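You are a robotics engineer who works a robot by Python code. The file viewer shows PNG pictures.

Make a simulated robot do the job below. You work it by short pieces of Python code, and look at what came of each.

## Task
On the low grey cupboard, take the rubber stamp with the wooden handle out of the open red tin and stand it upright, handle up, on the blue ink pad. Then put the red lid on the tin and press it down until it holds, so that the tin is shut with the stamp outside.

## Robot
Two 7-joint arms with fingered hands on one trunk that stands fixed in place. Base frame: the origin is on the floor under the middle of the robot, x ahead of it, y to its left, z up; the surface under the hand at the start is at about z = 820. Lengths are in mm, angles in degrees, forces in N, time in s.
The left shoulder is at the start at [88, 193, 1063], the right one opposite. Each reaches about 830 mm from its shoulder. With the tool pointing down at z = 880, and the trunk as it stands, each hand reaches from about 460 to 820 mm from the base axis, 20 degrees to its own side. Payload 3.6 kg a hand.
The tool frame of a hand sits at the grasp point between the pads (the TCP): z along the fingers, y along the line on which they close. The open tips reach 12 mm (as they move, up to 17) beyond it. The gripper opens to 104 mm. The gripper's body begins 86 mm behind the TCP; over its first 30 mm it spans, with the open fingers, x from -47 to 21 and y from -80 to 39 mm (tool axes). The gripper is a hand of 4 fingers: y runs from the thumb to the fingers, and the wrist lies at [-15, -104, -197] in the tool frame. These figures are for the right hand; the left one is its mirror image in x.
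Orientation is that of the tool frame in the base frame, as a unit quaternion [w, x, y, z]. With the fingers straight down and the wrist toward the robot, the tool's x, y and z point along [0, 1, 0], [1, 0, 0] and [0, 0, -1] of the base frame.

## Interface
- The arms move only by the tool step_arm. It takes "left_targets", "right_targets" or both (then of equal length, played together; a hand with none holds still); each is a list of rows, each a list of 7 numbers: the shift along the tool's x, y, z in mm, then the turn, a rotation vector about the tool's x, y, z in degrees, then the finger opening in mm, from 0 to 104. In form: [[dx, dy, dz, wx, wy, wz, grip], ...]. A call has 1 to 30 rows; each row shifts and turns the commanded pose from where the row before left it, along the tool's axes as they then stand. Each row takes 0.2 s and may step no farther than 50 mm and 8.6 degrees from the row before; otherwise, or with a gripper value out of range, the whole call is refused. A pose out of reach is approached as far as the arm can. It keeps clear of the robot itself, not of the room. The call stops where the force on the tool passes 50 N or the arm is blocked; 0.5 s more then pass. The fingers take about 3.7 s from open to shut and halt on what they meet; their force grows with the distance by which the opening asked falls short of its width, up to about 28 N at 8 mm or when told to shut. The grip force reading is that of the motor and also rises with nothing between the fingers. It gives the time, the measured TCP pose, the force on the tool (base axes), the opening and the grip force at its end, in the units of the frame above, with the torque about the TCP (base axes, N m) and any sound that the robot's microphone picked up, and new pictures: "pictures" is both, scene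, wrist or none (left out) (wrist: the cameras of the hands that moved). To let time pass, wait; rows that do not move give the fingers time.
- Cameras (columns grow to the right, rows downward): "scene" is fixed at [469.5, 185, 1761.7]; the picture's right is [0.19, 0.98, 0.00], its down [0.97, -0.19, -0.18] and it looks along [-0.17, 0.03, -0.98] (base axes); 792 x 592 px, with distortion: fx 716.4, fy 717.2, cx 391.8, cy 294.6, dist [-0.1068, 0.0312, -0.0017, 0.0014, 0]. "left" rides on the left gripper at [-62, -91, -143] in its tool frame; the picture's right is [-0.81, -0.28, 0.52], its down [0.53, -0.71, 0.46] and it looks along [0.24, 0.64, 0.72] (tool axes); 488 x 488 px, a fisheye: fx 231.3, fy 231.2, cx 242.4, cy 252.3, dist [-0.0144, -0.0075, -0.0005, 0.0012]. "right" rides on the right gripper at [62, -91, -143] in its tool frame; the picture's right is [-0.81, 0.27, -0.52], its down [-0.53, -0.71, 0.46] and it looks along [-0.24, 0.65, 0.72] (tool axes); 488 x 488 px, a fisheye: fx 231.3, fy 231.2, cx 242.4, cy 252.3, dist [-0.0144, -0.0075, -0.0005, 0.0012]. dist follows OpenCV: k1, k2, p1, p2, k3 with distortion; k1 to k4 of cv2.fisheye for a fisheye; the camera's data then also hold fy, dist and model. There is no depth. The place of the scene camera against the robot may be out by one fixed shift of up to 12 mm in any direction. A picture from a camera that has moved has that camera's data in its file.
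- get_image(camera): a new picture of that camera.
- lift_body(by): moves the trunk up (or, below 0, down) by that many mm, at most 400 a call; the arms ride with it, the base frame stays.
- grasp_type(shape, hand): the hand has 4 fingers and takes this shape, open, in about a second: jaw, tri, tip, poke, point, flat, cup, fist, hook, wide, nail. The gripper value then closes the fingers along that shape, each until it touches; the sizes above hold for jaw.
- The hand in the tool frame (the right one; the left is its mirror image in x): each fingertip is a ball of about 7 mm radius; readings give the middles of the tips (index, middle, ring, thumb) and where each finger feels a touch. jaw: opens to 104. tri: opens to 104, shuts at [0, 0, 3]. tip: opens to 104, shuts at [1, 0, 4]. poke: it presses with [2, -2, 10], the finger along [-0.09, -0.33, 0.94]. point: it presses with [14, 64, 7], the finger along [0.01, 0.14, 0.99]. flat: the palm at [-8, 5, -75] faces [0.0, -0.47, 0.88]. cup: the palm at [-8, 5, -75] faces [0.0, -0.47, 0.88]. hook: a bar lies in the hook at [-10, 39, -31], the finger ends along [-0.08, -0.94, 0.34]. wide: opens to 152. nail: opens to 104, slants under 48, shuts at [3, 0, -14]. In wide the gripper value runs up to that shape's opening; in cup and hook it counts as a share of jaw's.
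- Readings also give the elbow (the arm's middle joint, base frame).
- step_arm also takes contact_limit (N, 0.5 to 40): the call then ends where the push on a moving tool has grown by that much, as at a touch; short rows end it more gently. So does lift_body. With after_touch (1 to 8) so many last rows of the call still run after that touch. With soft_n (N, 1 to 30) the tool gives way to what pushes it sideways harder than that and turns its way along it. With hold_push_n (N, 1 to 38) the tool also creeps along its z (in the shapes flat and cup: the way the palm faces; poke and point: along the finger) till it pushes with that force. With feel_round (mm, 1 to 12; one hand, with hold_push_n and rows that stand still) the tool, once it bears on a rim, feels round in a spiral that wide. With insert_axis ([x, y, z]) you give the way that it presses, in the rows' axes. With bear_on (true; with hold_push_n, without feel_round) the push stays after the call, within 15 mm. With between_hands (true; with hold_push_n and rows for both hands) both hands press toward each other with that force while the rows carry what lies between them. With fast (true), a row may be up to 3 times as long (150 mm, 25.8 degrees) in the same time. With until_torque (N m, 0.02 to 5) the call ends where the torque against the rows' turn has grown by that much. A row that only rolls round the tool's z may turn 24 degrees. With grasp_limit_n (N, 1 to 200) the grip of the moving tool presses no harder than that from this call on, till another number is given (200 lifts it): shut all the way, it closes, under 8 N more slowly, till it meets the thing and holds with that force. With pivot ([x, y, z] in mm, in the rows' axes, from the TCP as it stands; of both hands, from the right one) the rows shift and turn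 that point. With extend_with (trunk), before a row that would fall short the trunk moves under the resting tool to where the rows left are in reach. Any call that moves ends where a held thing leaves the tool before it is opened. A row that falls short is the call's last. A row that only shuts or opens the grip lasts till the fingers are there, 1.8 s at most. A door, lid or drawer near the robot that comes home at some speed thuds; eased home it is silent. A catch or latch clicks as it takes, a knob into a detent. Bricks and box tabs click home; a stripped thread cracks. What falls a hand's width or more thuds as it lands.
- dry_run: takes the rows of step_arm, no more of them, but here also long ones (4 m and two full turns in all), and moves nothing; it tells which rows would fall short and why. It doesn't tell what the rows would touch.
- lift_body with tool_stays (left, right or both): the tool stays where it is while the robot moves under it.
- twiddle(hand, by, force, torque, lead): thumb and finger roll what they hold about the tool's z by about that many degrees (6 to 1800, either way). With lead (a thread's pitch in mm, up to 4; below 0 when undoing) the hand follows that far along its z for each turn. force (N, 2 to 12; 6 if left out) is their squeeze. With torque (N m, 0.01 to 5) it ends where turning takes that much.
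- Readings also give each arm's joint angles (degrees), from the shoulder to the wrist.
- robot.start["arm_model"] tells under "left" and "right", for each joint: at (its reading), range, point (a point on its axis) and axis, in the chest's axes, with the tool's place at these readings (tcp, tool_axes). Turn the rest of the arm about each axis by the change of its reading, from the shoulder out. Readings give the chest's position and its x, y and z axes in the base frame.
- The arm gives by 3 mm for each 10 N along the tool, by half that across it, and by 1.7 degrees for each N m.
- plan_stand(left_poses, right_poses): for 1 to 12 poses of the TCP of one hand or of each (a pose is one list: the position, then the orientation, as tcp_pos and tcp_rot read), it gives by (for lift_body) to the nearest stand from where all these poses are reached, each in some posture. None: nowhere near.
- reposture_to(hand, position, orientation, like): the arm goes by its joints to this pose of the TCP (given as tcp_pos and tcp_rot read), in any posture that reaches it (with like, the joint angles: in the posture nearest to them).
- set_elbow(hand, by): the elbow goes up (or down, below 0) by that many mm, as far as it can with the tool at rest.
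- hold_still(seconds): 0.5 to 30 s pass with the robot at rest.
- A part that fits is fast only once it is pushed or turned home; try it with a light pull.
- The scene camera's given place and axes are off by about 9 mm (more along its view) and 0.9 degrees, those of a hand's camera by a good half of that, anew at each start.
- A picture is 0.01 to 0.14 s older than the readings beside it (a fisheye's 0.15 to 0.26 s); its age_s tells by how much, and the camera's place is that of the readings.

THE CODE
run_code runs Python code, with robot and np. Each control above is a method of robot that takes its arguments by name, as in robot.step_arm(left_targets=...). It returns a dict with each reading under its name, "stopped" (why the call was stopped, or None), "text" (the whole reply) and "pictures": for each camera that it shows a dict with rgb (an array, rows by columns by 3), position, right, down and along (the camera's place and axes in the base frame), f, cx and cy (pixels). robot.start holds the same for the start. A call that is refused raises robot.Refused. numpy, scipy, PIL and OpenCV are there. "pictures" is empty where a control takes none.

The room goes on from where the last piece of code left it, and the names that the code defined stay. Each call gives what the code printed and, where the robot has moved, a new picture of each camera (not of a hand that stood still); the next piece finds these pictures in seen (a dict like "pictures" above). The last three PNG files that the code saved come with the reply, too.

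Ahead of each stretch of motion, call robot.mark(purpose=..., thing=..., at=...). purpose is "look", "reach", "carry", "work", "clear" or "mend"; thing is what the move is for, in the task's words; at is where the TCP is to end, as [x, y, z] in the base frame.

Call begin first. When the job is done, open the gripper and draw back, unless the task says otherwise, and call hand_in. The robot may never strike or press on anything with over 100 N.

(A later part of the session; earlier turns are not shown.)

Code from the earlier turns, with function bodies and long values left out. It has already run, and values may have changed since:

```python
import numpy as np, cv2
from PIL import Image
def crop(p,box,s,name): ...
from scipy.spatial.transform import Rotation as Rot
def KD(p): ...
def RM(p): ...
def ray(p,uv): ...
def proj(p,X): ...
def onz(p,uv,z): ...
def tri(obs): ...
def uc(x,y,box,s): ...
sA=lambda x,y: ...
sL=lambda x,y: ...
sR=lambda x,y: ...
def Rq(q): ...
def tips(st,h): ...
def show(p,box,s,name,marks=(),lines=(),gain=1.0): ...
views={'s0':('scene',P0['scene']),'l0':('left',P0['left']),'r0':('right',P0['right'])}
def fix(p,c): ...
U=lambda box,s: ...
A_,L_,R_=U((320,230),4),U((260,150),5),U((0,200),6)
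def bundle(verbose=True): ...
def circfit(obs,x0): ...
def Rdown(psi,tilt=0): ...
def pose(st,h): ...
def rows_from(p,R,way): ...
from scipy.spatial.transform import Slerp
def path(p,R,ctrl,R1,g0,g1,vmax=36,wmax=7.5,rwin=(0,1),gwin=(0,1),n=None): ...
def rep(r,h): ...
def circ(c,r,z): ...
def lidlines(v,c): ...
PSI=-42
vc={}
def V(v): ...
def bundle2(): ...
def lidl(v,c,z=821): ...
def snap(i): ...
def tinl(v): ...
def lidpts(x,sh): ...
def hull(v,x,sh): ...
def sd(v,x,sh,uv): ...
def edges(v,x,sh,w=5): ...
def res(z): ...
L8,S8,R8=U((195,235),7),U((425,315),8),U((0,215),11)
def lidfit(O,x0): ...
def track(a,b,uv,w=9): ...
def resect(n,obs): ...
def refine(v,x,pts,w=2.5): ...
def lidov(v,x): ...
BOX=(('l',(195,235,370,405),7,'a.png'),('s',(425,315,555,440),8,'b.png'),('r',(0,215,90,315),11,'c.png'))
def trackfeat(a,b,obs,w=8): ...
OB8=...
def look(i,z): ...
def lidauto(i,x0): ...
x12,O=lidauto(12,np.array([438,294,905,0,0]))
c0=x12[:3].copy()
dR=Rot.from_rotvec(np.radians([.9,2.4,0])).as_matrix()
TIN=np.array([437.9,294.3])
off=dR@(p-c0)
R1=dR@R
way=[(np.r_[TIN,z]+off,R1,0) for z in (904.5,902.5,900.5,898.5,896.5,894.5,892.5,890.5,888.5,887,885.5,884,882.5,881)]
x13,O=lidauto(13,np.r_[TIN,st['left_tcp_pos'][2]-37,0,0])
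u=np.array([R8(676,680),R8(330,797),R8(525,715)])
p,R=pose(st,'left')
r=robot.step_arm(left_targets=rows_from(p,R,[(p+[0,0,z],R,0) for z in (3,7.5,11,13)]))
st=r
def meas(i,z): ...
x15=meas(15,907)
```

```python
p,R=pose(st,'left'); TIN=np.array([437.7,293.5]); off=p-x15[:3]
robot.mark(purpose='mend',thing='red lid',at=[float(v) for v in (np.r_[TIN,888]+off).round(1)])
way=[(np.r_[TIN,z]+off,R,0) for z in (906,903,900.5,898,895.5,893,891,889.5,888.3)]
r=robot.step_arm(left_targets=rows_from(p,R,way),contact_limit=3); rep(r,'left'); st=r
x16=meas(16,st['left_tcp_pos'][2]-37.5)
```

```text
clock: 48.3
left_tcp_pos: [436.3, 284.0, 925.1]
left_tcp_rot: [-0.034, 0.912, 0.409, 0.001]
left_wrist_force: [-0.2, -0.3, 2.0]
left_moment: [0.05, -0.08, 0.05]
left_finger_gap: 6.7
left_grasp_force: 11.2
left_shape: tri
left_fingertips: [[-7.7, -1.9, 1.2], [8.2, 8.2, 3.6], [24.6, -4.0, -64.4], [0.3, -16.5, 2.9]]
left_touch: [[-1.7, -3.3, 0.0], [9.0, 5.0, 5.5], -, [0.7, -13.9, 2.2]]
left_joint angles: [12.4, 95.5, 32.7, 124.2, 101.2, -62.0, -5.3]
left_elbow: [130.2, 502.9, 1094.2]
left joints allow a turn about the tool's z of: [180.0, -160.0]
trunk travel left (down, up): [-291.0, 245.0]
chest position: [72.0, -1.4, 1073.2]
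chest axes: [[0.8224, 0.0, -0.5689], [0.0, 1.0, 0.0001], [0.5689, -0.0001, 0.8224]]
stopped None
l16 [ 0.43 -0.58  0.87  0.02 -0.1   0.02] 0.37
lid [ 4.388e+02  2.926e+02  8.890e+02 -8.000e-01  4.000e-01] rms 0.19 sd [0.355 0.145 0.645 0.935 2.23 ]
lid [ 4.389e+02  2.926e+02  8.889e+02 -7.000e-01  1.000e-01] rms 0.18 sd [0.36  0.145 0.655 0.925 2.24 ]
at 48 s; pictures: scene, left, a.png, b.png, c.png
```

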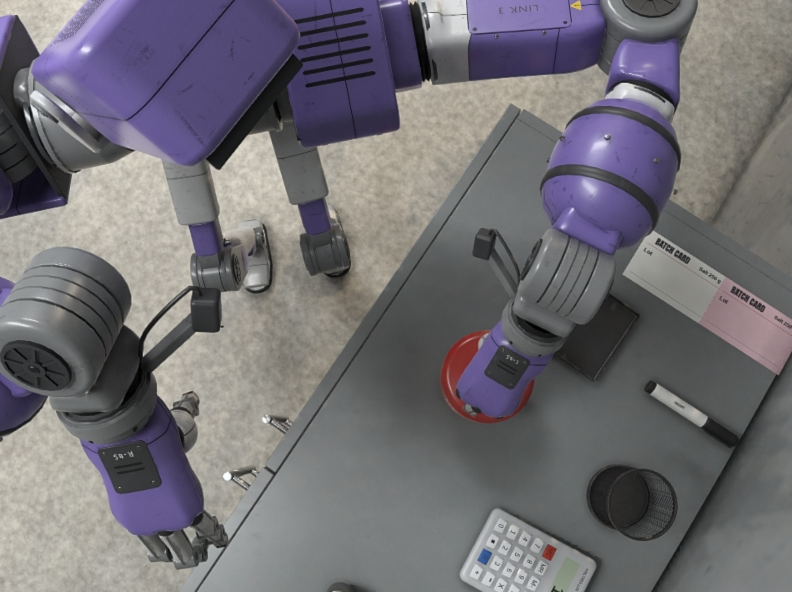

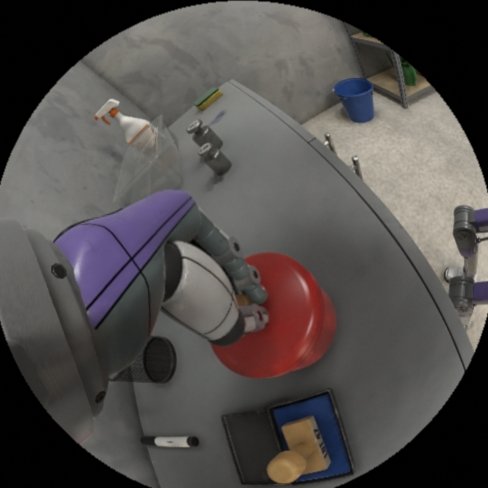

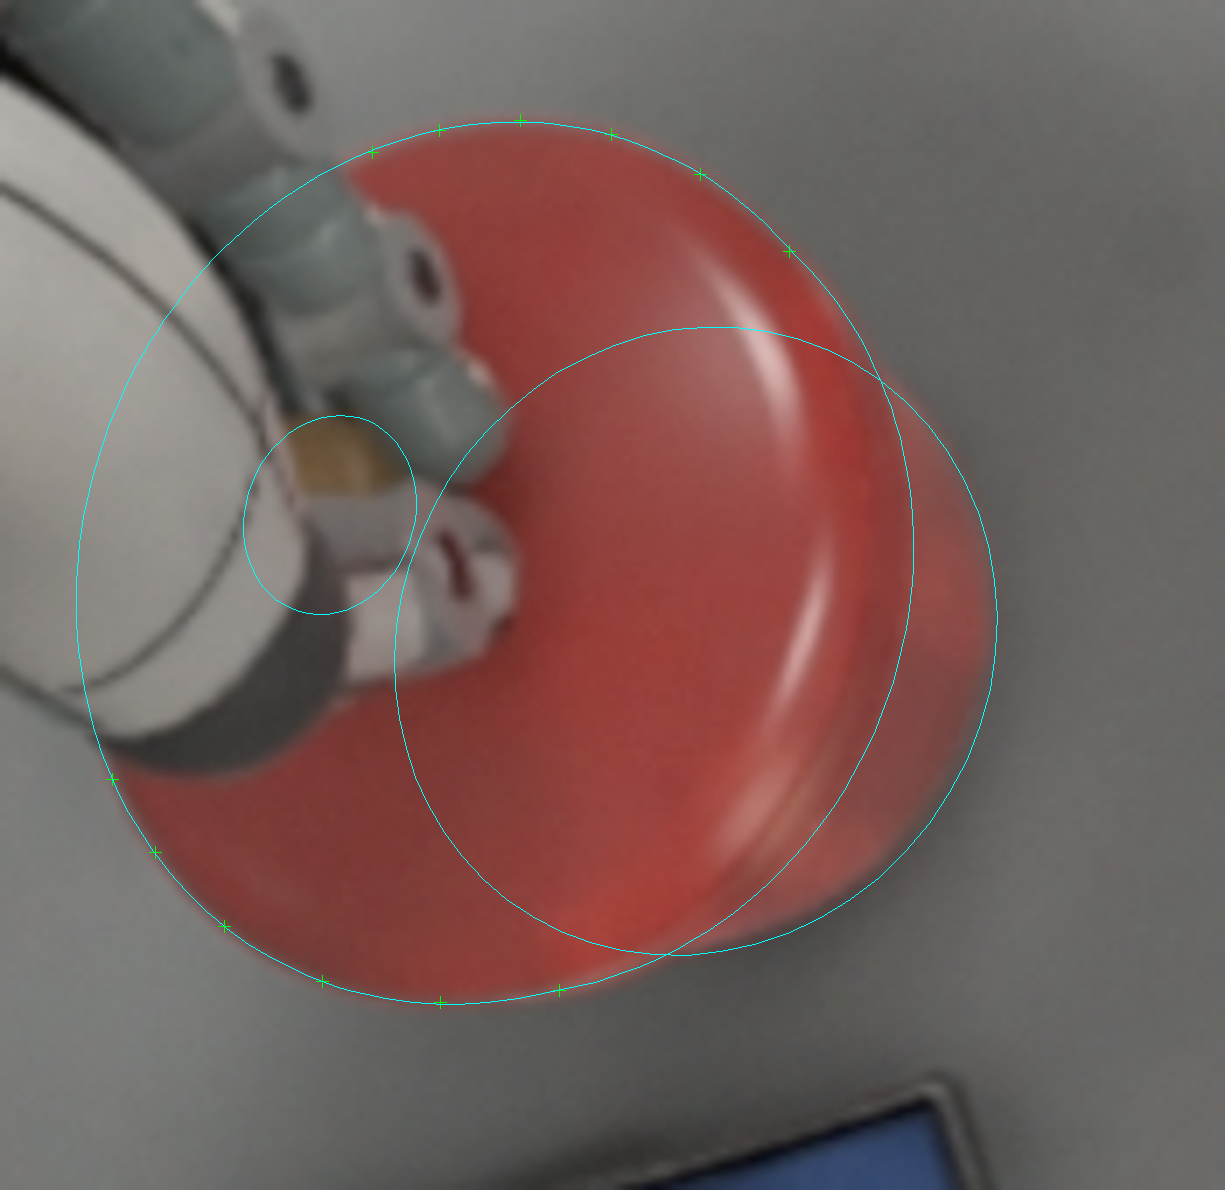

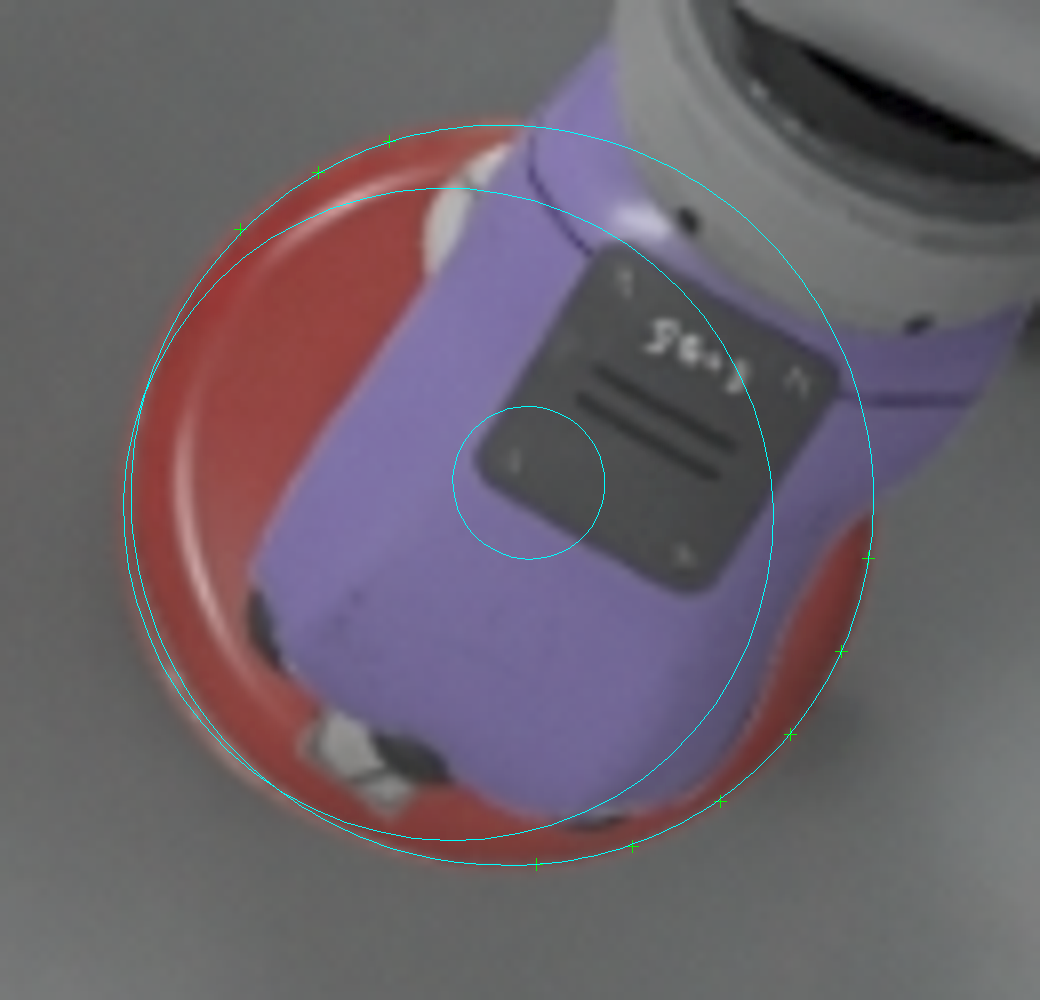

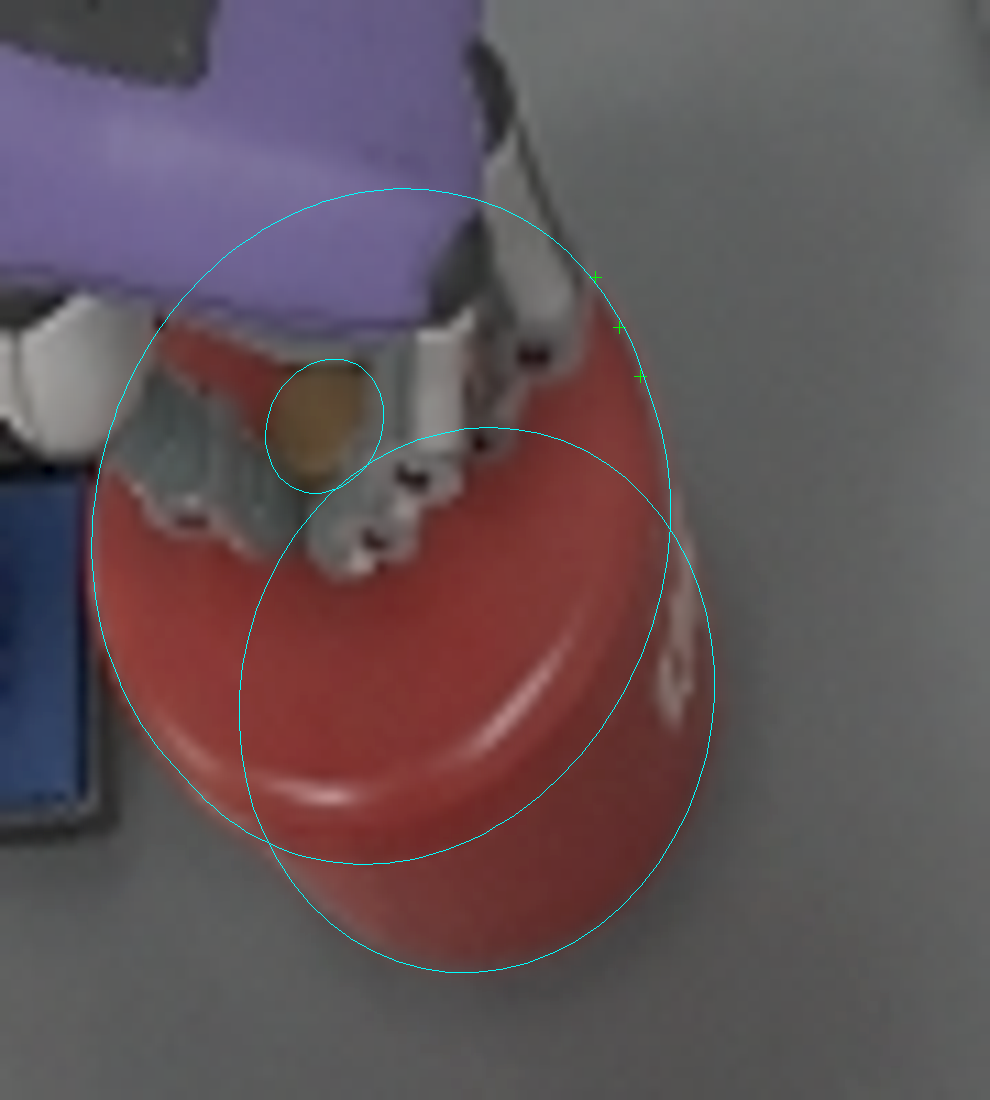

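```python
p,R=pose(st,'left'); TIN=np.array([438.9,292.7]); Q=Rdown(PSI)
robot.mark(purpose='mend',thing='red lid',at=[438.9,292.7,927.5])
sl=Slerp([0,1],Rot.from_matrix([R,Q])); q=np.r_[TIN,927.5]
way=[(p,R,20)]+[(p+(q-p)*k+[0,0,dz],sl(k).as_matrix(),g) for k,dz,g in ((.15,1.5,26),(.5,1,32),(.85,.3,34),(1,0,34))]
r=robot.step_arm(left_targets=rows_from(p,R,way)); rep(r,'left'); st=r
if not r['stopped']:
    p,R=pose(st,'left')
    robot.mark(purpose='work',thing='red lid',at=[438.9,292.7,921])
    r=robot.step_arm(left_targets=[[0,0,1.5,0,0,0,34]]*12,contact_limit=14); rep(r,'left'); st=r
x17=meas(17,887.5)
```

```text
clock: 50.6
left_tcp_pos: [438.4, 290.5, 927.6]
left_tcp_rot: [0.001, 0.915, 0.404, 0.0]
left_wrist_force: [1.2, -0.9, -0.5]
left_moment: [0.03, 0.01, 0.01]
left_finger_gap: 35.7
left_grasp_force: 0.0
left_shape: tri
left_fingertips: [[-9.1, 24.8, 3.7], [8.0, 23.9, 3.9], [26.0, -7.4, -55.4], [-0.4, -24.6, 3.5]]
left_touch: [-, [6.4, 18.8, 1.9], -, -]
left_joint angles: [13.4, 91.0, 33.1, 122.2, 103.5, -62.9, -10.1]
left_elbow: [119.6, 504.1, 1073.3]
left joints allow a turn about the tool's z of: [170.0, -170.0]
trunk travel left (down, up): [-291.0, 245.0]
chest position: [72.2, -1.3, 1073.2]
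chest axes: [[0.8223, 0.0, -0.569], [0.0, 1.0, 0.0], [0.569, 0.0, 0.8223]]
heard: snap
stopped None
clock: 52.8
left_tcp_pos: [440.0, 291.5, 924.2]
left_tcp_rot: [0.008, 0.914, 0.405, 0.001]
left_wrist_force: [1.2, 0.6, 3.0]
left_moment: [-0.06, -0.04, 0.01]
left_finger_gap: 33.9
left_grasp_force: 0.0
left_shape: tri
left_fingertips: [[-7.6, 24.8, 3.4], [9.1, 25.1, 3.9], [26.0, -7.4, -55.4], [-0.4, -24.6, 3.5]]
left_touch: [[-11.8, 25.1, 11.9], [12.6, 23.0, 12.2], -, -]
left_joint angles: [13.5, 90.1, 32.9, 122.4, 103.0, -62.5, -10.2]
left_elbow: [117.0, 504.4, 1070.2]
left joints allow a turn about the tool's z of: [170.0, -170.0]
trunk travel left (down, up): [-291.0, 245.0]
chest position: [71.9, -1.5, 1073.1]
chest axes: [[0.8224, 0.0001, -0.5689], [0.0, 1.0, 0.0002], [0.5689, -0.0001, 0.8224]]
stopped in row 8 (left hand): the force on the tool changed by as much as was asked; the commanded pose now lies on the row's line, as far along as the tool got
stopped stopped in row 8 (left hand): the force on the tool changed by as much as was asked; the commanded pose now lies on the row's line, as far along as the tool got
l17 [-0.55 -0.33  1.37  0.1  -0.11  0.03] 0.28
lid [442.4 296.4 887.3  -5.1  -9.8] rms 2.68 sd [0.485 0.315 1.255 2.185 5.425]
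lid [442.7 297.9 892.2  -8.3  12.2] rms 2.49 sd [0.435 0.345 1.055 1.57  3.075]
at 53 s; pictures: scene, left, a.png, b.png, c.png
```

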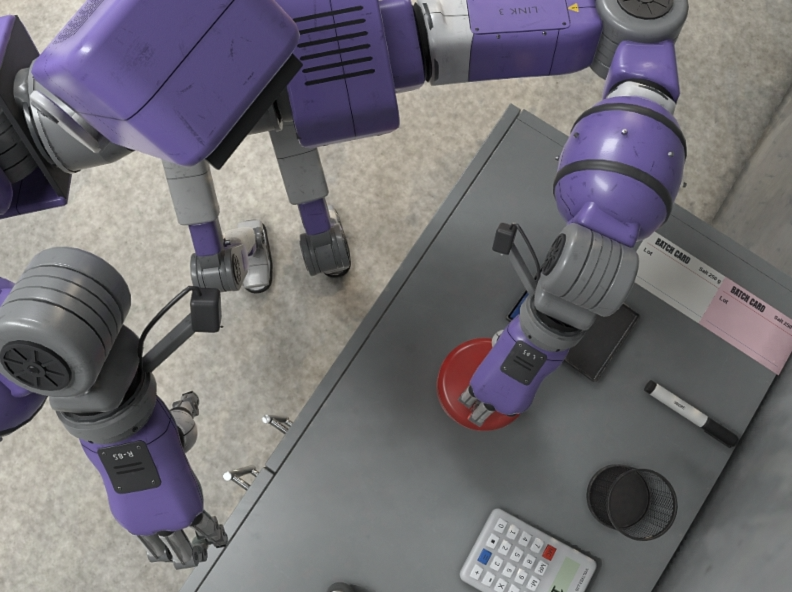

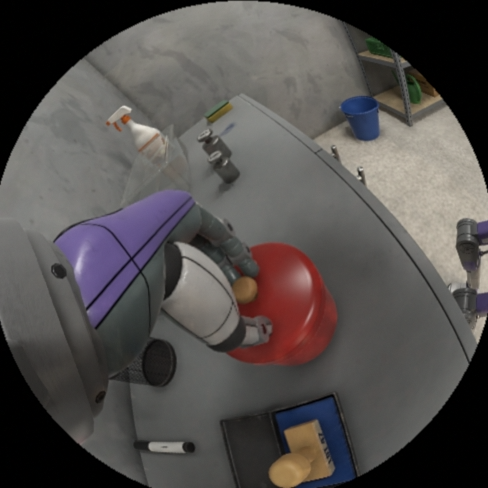

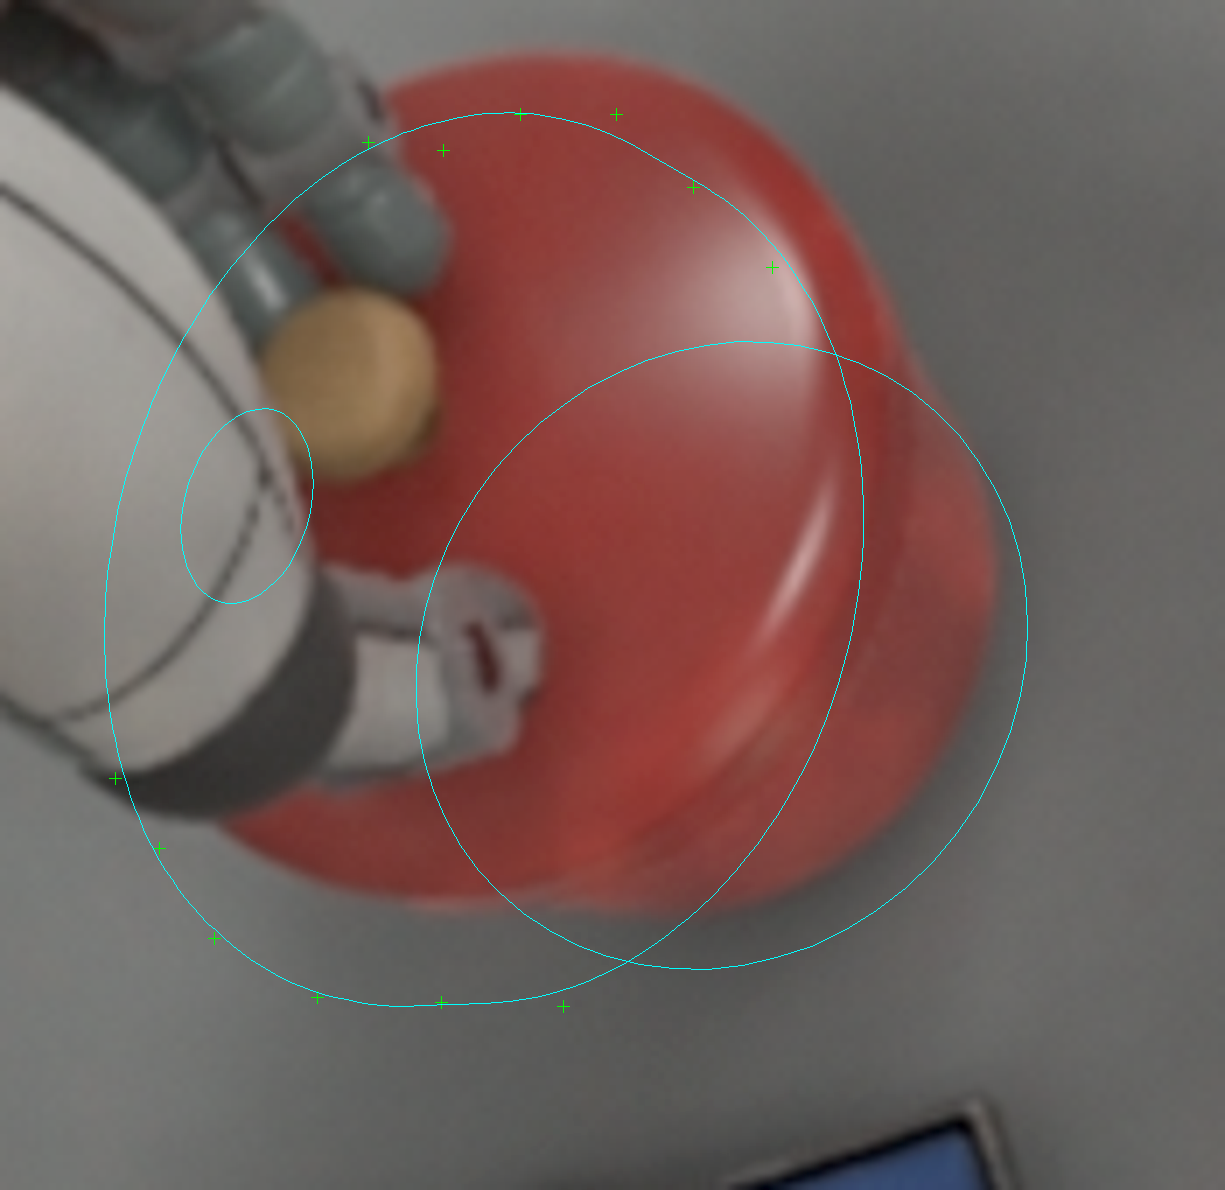

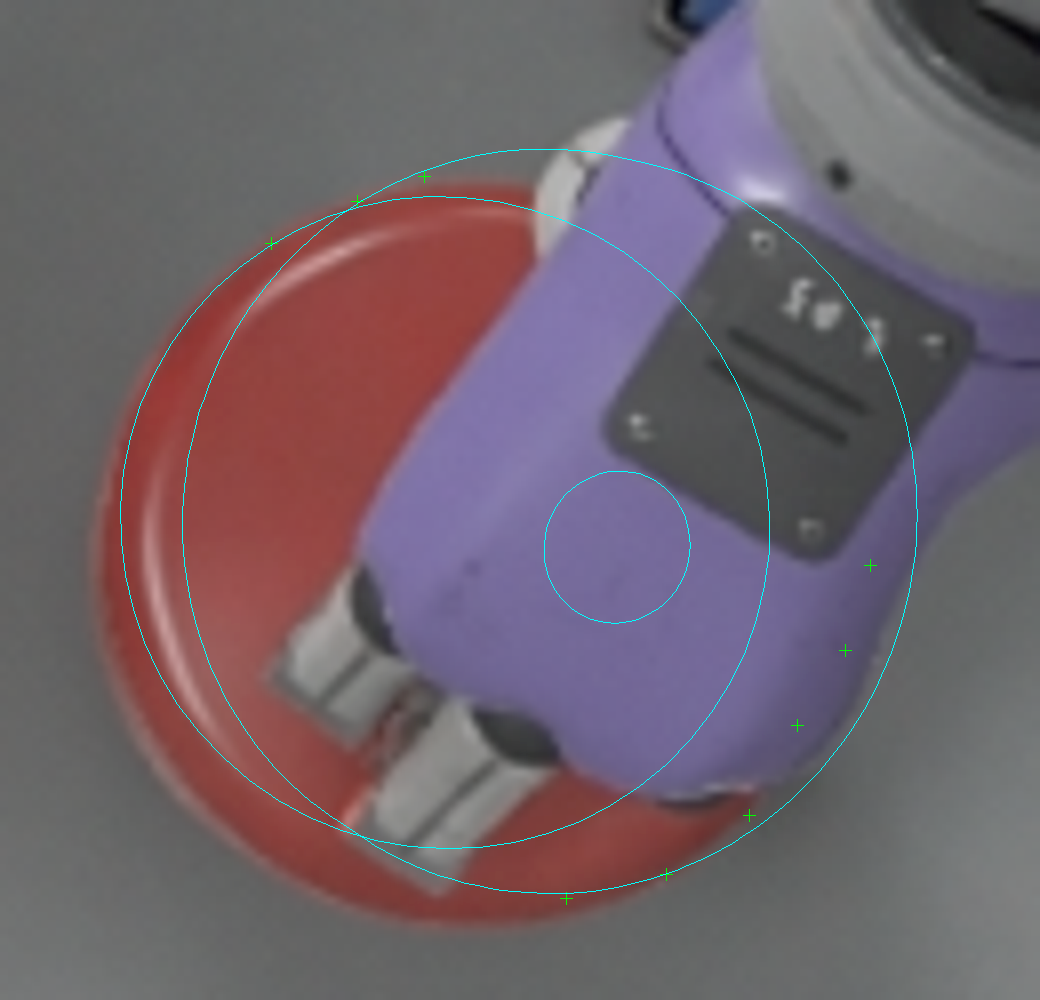

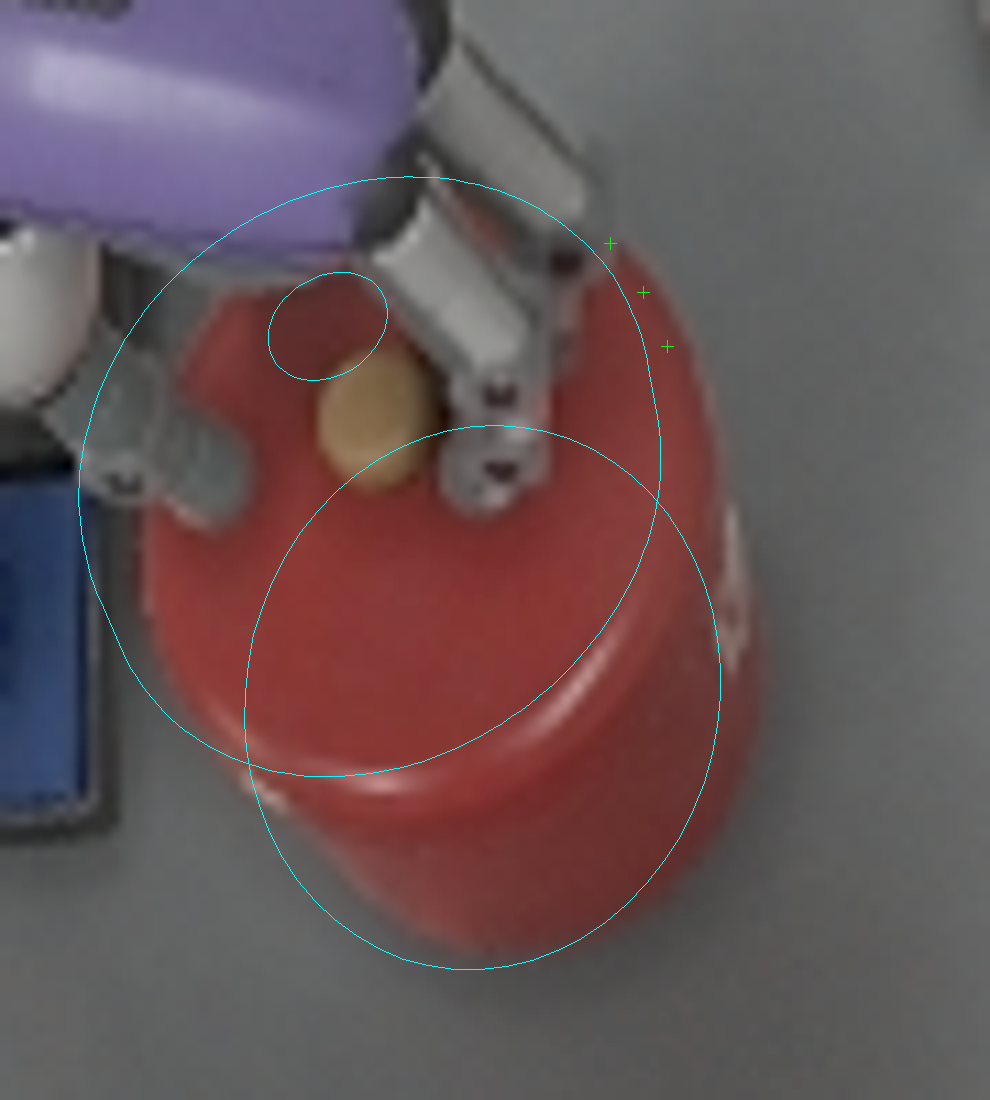

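```python
x0=np.array([447,285,887.5,0,0])
O={'l17':refine(V('l17'),x0,[L8(*a) for a in [(410,83),(480,58),(560,52),(650,65),(740,107),(820,185),(875,280),(480,903),(400,899),(320,880),(240,838)]]),
's17':refine(V('s17'),x0,[S8(*a) for a in [(510,185),(420,186),(320,213),(230,268),(160,350),(400,920),(480,928),(570,915),(660,878),(735,820)]]),
'r17':refine(V('r17'),x0,[R8(*a) for a in [(630,255),(670,310),(700,385),(141,560),(155,640),(195,330)]])}
x17=lidfit(O,x0)
def az(n,uv,c):
    v=V(n); d=ray(v,uv); o=v['position'][:2]-c; a=d[:2]@d[:2]; b=2*o@d[:2]; cc=o@o-53**2; D=b*b-4*a*cc
    t=(-b-np.sqrt(max(D,0)))/2/a; P=v['position']+t*d; return np.degrees(np.arctan2(*(P[:2]-c)[::-1])).round(1),P[2].round(1)
print(az('r0',R_(359,497),np.array([435.2,292.2])),az('r8',R8(665,730),np.array([438.1,294.4])),az('r17',R8(733,672),x17[:2]))
for n,box,s_,f in BOX[:2]: v=V(n+'17'); show(v,box,s_,f,O[n+'17'],lines=lidov(v,x17)+[proj(v,circ(x17[:2],52.9,821))],gain=1.3)
Image.fromarray(np.hstack([show(views[n][1],(0,215,90,315),7,'c.png',gain=1.5) for n in ('r0','r17')])).save('c.png')
```

```text
lid [ 4.468e+02  2.864e+02  8.881e+02 -9.000e-01 -4.000e-01] rms 0.15 sd [0.29  0.175 0.605 1.215 1.905]
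(np.float64(-75.1), np.float64(854.1)) (np.float64(-74.4), np.float64(850.5)) (np.float64(-66.7), np.float64(853.8))
at 53 s; pictures: a.png, b.png, c.png
```

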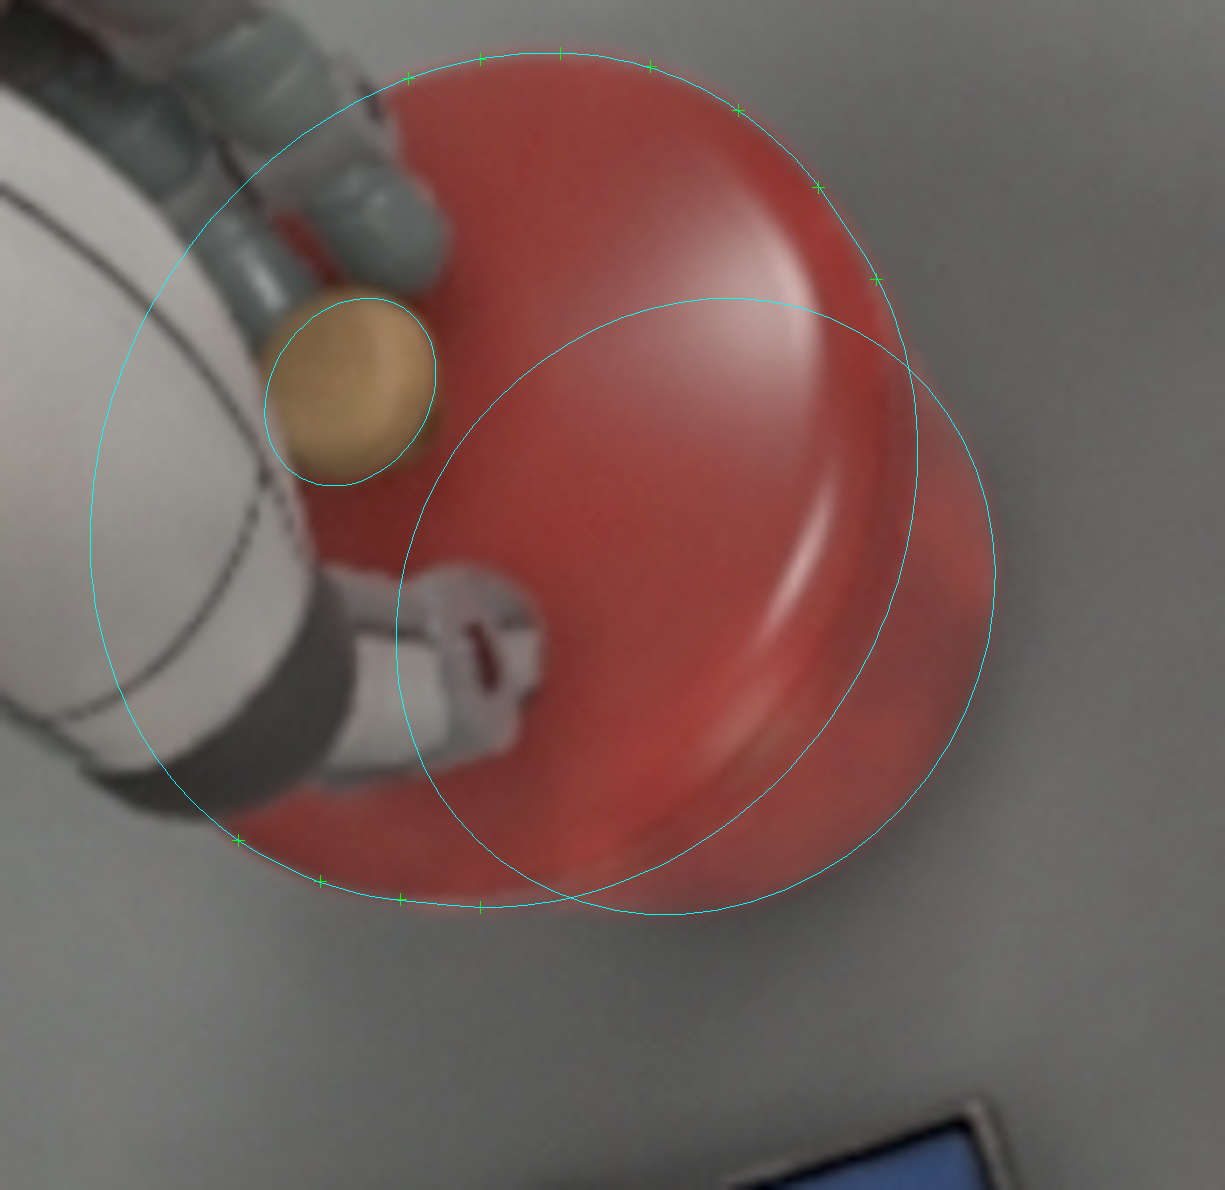

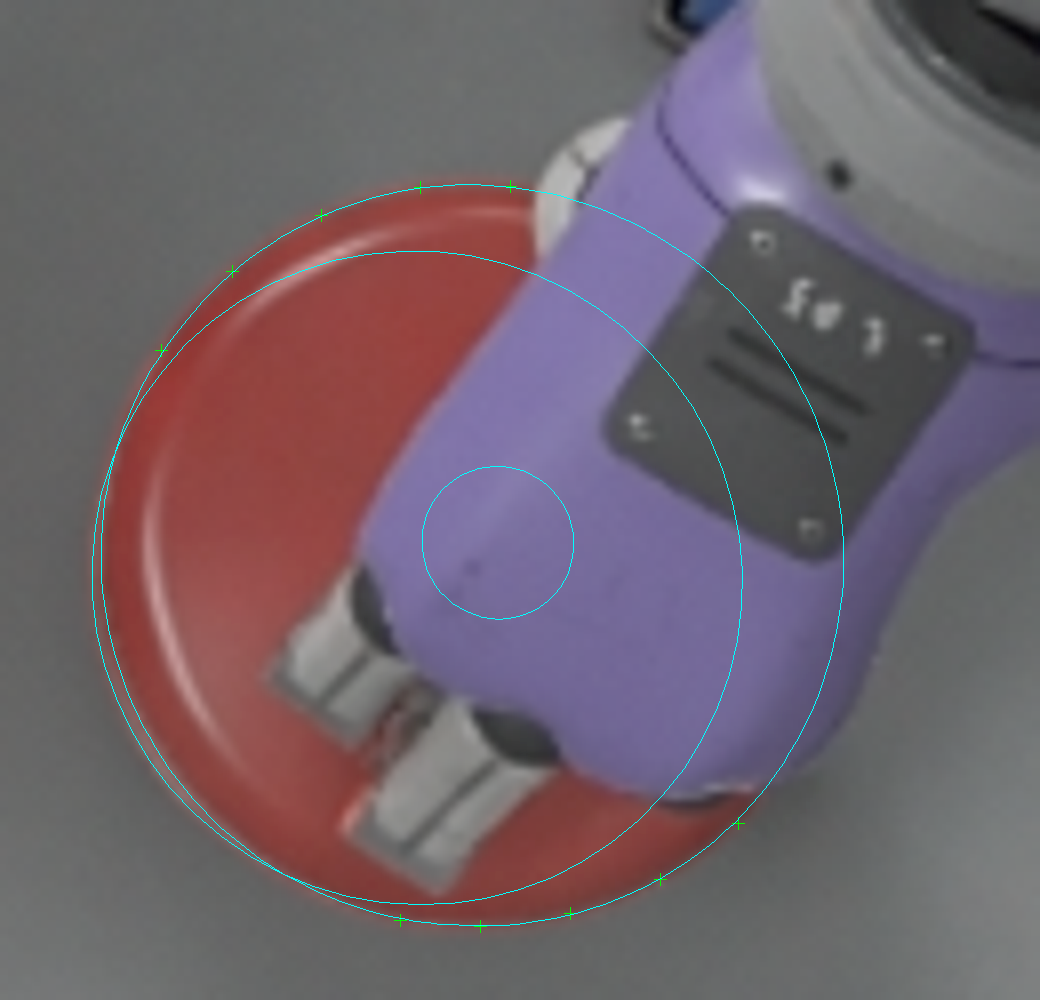

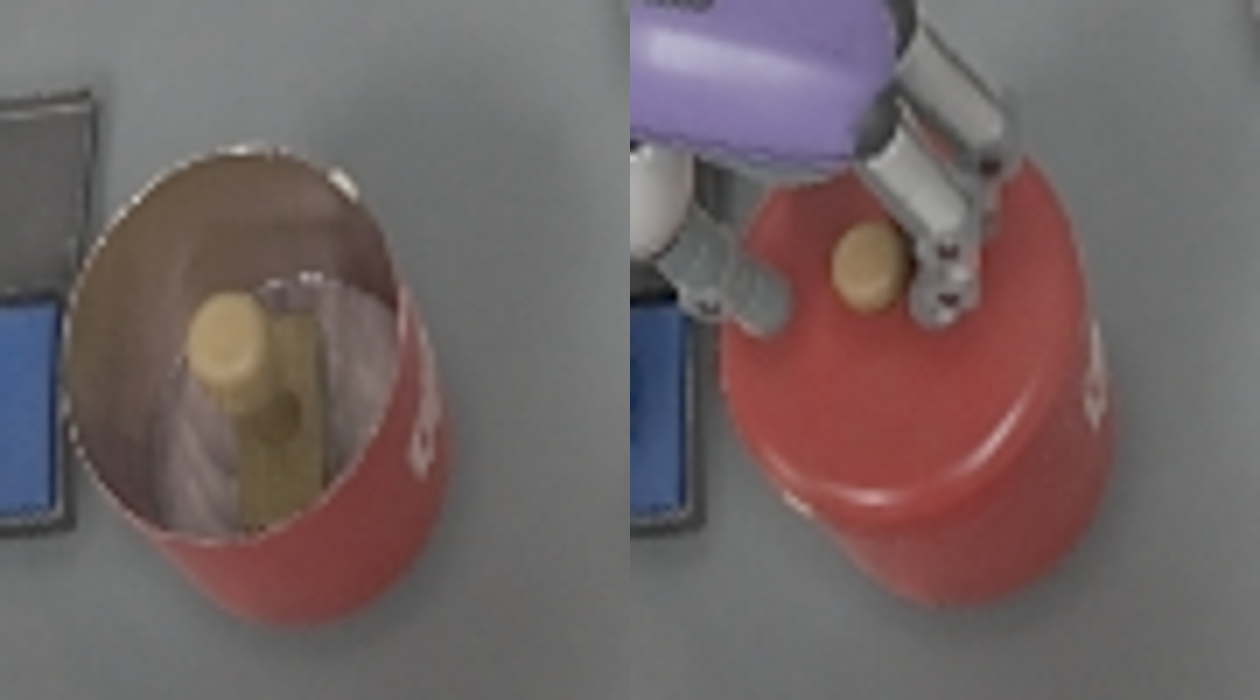

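```python
p,R=pose(st,'left'); TIN=x17[:2].copy(); Q=Rdown(PSI); q=np.r_[TIN+[.4,-.3],929.8]
robot.mark(purpose='reach',thing='red lid',at=[float(v) for v in q.round(1)])
way=[(p+[0,0,3.5],R,34),(np.r_[(p[:2]+q[:2])/2,929.5],Q,34),(q,Q,31)]
r=robot.step_arm(left_targets=rows_from(p,R,way)); rep(r,'left')
r=robot.step_arm(left_targets=[[0,0,0,0,0,0,0]]*4,grasp_limit_n=6); rep(r,'left'); st=r
snap(18); show(views['l18'][1],(195,235,370,405),6,'a.png',gain=1.4); show(views['r18'][1],(0,215,90,315),9,'c.png',gain=1.5);
```

```text
clock: 53.8
left_tcp_pos: [446.0, 284.8, 928.4]
left_tcp_rot: [-0.005, 0.914, 0.405, -0.002]
left_wrist_force: [0.3, 0.1, 0.0]
left_moment: [0.01, 0.01, 0.0]
left_finger_gap: 31.7
left_grasp_force: 0.0
left_shape: tri
left_fingertips: [[-8.9, 22.1, 3.9], [8.5, 22.4, 3.9], [26.0, -7.4, -55.4], [0.5, -24.4, 2.4]]
left_joint angles: [12.3, 95.2, 32.2, 121.3, 104.6, -59.7, -9.2]
left_elbow: [127.8, 499.3, 1095.6]
left joints allow a turn about the tool's z of: [170.0, -170.0]
trunk travel left (down, up): [-291.0, 245.0]
chest position: [72.2, -1.3, 1073.2]
chest axes: [[0.8223, 0.0, -0.569], [0.0, 1.0, 0.0], [0.569, 0.0, 0.8223]]
stopped None
clock: 55.6
left_tcp_pos: [446.2, 284.6, 928.9]
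left_tcp_rot: [-0.004, 0.914, 0.405, -0.001]
left_wrist_force: [0.1, 0.2, 0.2]
left_mean force: [-0.03, 0.15, 0.23]
left_moment: [0.03, 0.0, -0.01]
left_finger_gap: 15.0
left_grasp_force: 4.8
left_shape: tri
left_fingertips: [[-8.8, 12.3, 3.7], [8.9, 13.2, 4.0], [24.4, -6.3, -62.3], [0.4, -18.1, 2.6]]
left_touch: [[-5.2, 8.5, 4.1], [6.2, 8.3, 4.0], -, [1.2, -11.9, 5.5]]
left_joint angles: [12.3, 95.2, 32.3, 121.4, 104.6, -59.7, -9.2]
left_elbow: [127.8, 499.3, 1095.6]
left joints allow a turn about the tool's z of: [170.0, -170.0]
trunk travel left (down, up): [-291.0, 245.0]
chest position: [72.2, -1.3, 1073.2]
chest axes: [[0.8223, 0.0, -0.569], [0.0, 1.0, 0.0], [0.569, 0.0, 0.8223]]
stopped None
at 56 s; pictures: scene, left, a.png, c.png
```

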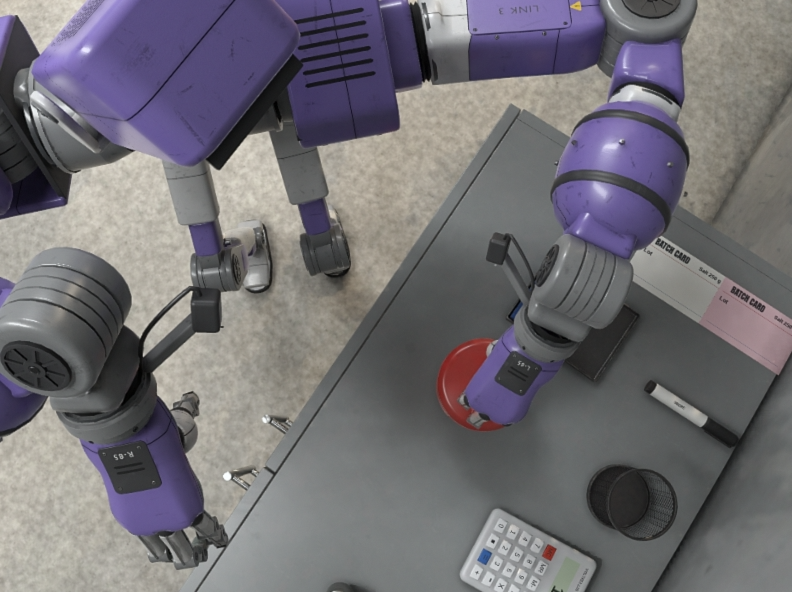

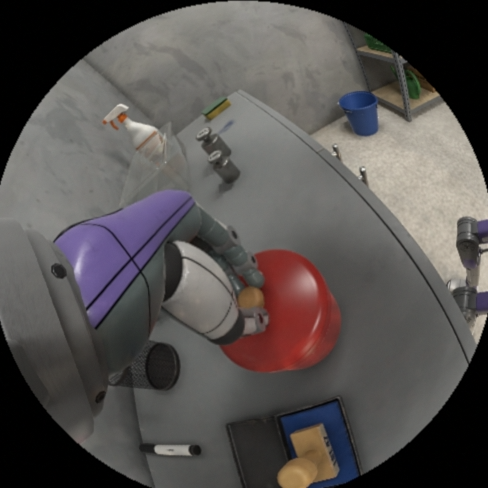

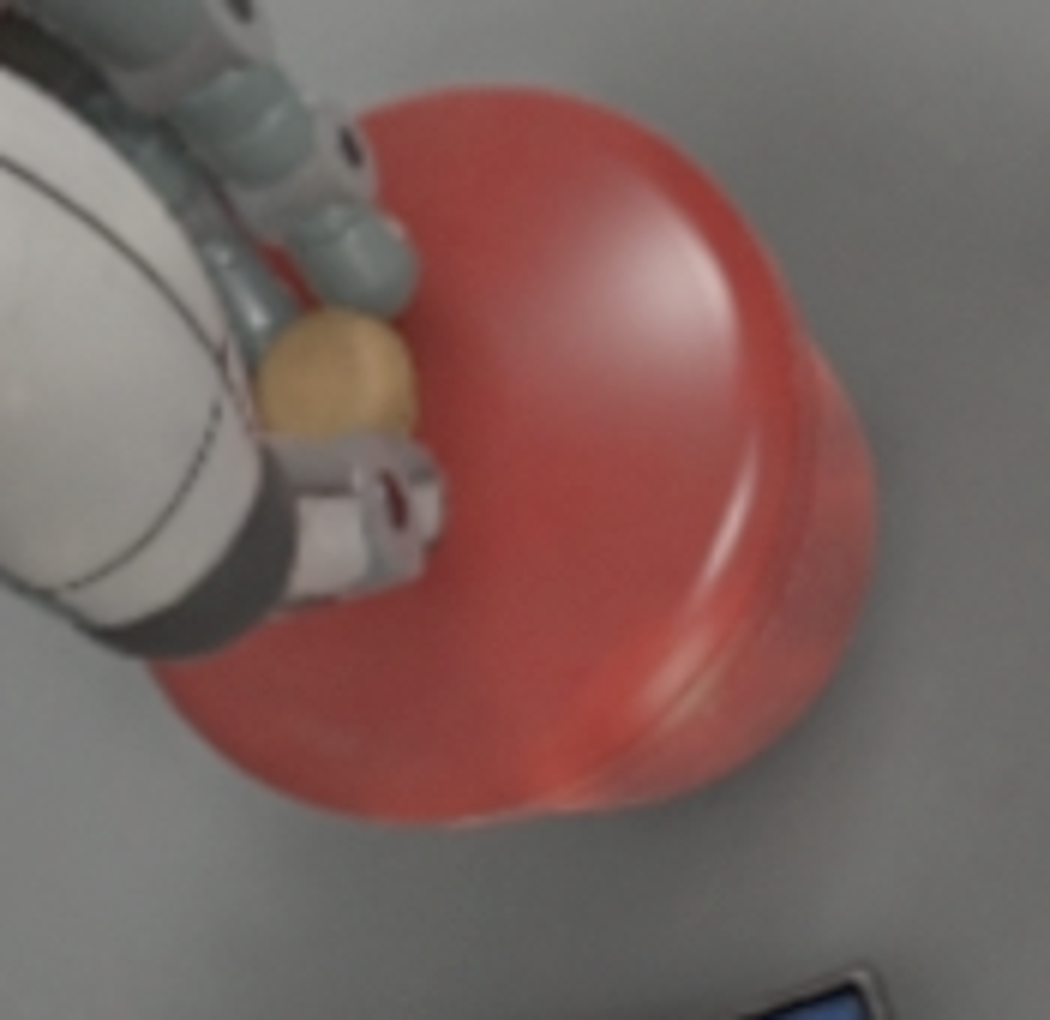

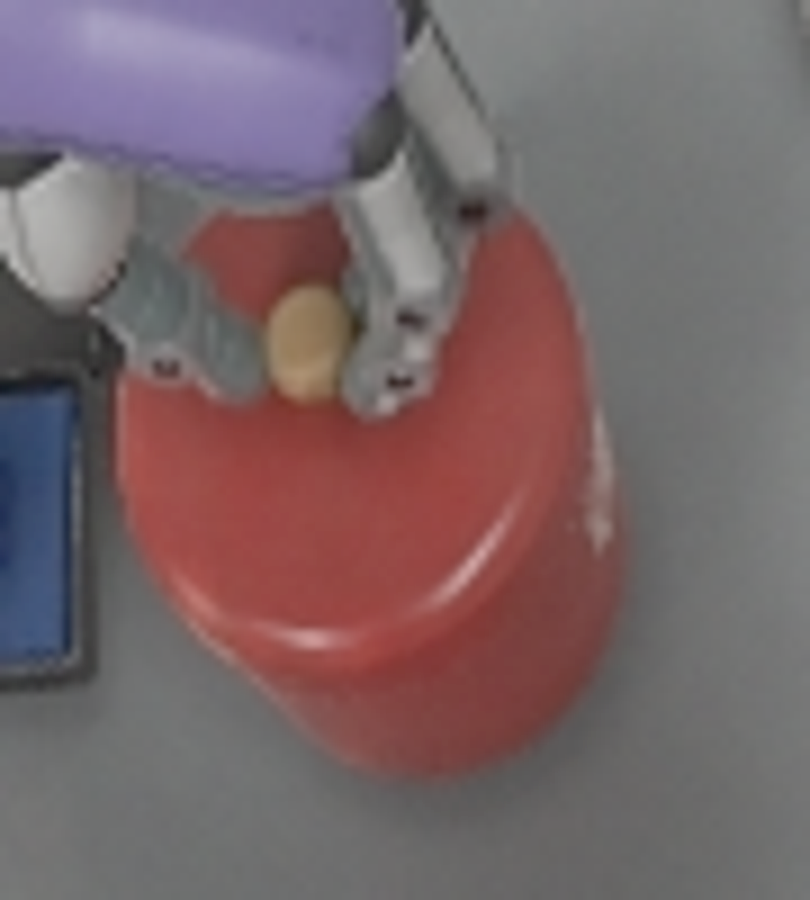

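```python
st18=st; p,R=pose(st,'left')
robot.mark(purpose='work',thing='red lid',at=[float(v) for v in (p+[0,0,6]).round(1)])
r=robot.step_arm(left_targets=rows_from(p,R,[(p+[0,0,z],R,0) for z in (.7,1.5,2.5,3.5,4.7,6,6,6,6,6,6)]),contact_limit=2.5); rep(r,'left'); st=r
snap(19)
for n,box,s_,f in (('l',(195,235,370,440),4,'a.png'),('r',(0,215,90,315),8,'c.png')):
    Image.fromarray(np.hstack([show(views[n+i][1],box,s_,f,gain=1.5) for i in ('18','19')])).save(f)
R9=U((0,215),9); u=np.array([R9(600,520),R9(315,638),R9(470,570)]); print((track('r18','r19',u,3)-u).round(2))
```

```text
clock: 58.0
left_tcp_pos: [445.8, 287.0, 935.8]
left_tcp_rot: [-0.004, 0.914, 0.405, -0.001]
left_wrist_force: [-0.5, 0.1, -0.5]
left_mean force: [-0.07, -0.37, -0.48]
left_moment: [-0.03, -0.01, -0.03]
left_finger_gap: 12.6
left_grasp_force: 6.3
left_shape: tri
left_fingertips: [[-8.7, 11.0, 4.0], [8.5, 11.8, 3.6], [24.8, -5.0, -64.3], [-0.2, -17.1, 2.6]]
left_touch: [[-5.5, 8.0, 4.9], [7.2, 8.1, 4.4], -, [0.2, -11.5, 5.3]]
left_joint angles: [13.2, 95.1, 32.7, 120.9, 105.4, -61.0, -9.5]
left_elbow: [127.6, 501.8, 1094.0]
left joints allow a turn about the tool's z of: [170.0, -170.0]
trunk travel left (down, up): [-291.0, 245.0]
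chest position: [72.2, -1.3, 1073.2]
chest axes: [[0.8223, 0.0, -0.569], [0.0, 1.0, 0.0], [0.569, 0.0, 0.8223]]
heard: pop
stopped None
[[-0.56 -0.84]
 [-1.61 -1.8 ]
 [-1.39 -2.33]]
at 58 s; pictures: scene, left, a.png, c.png
```

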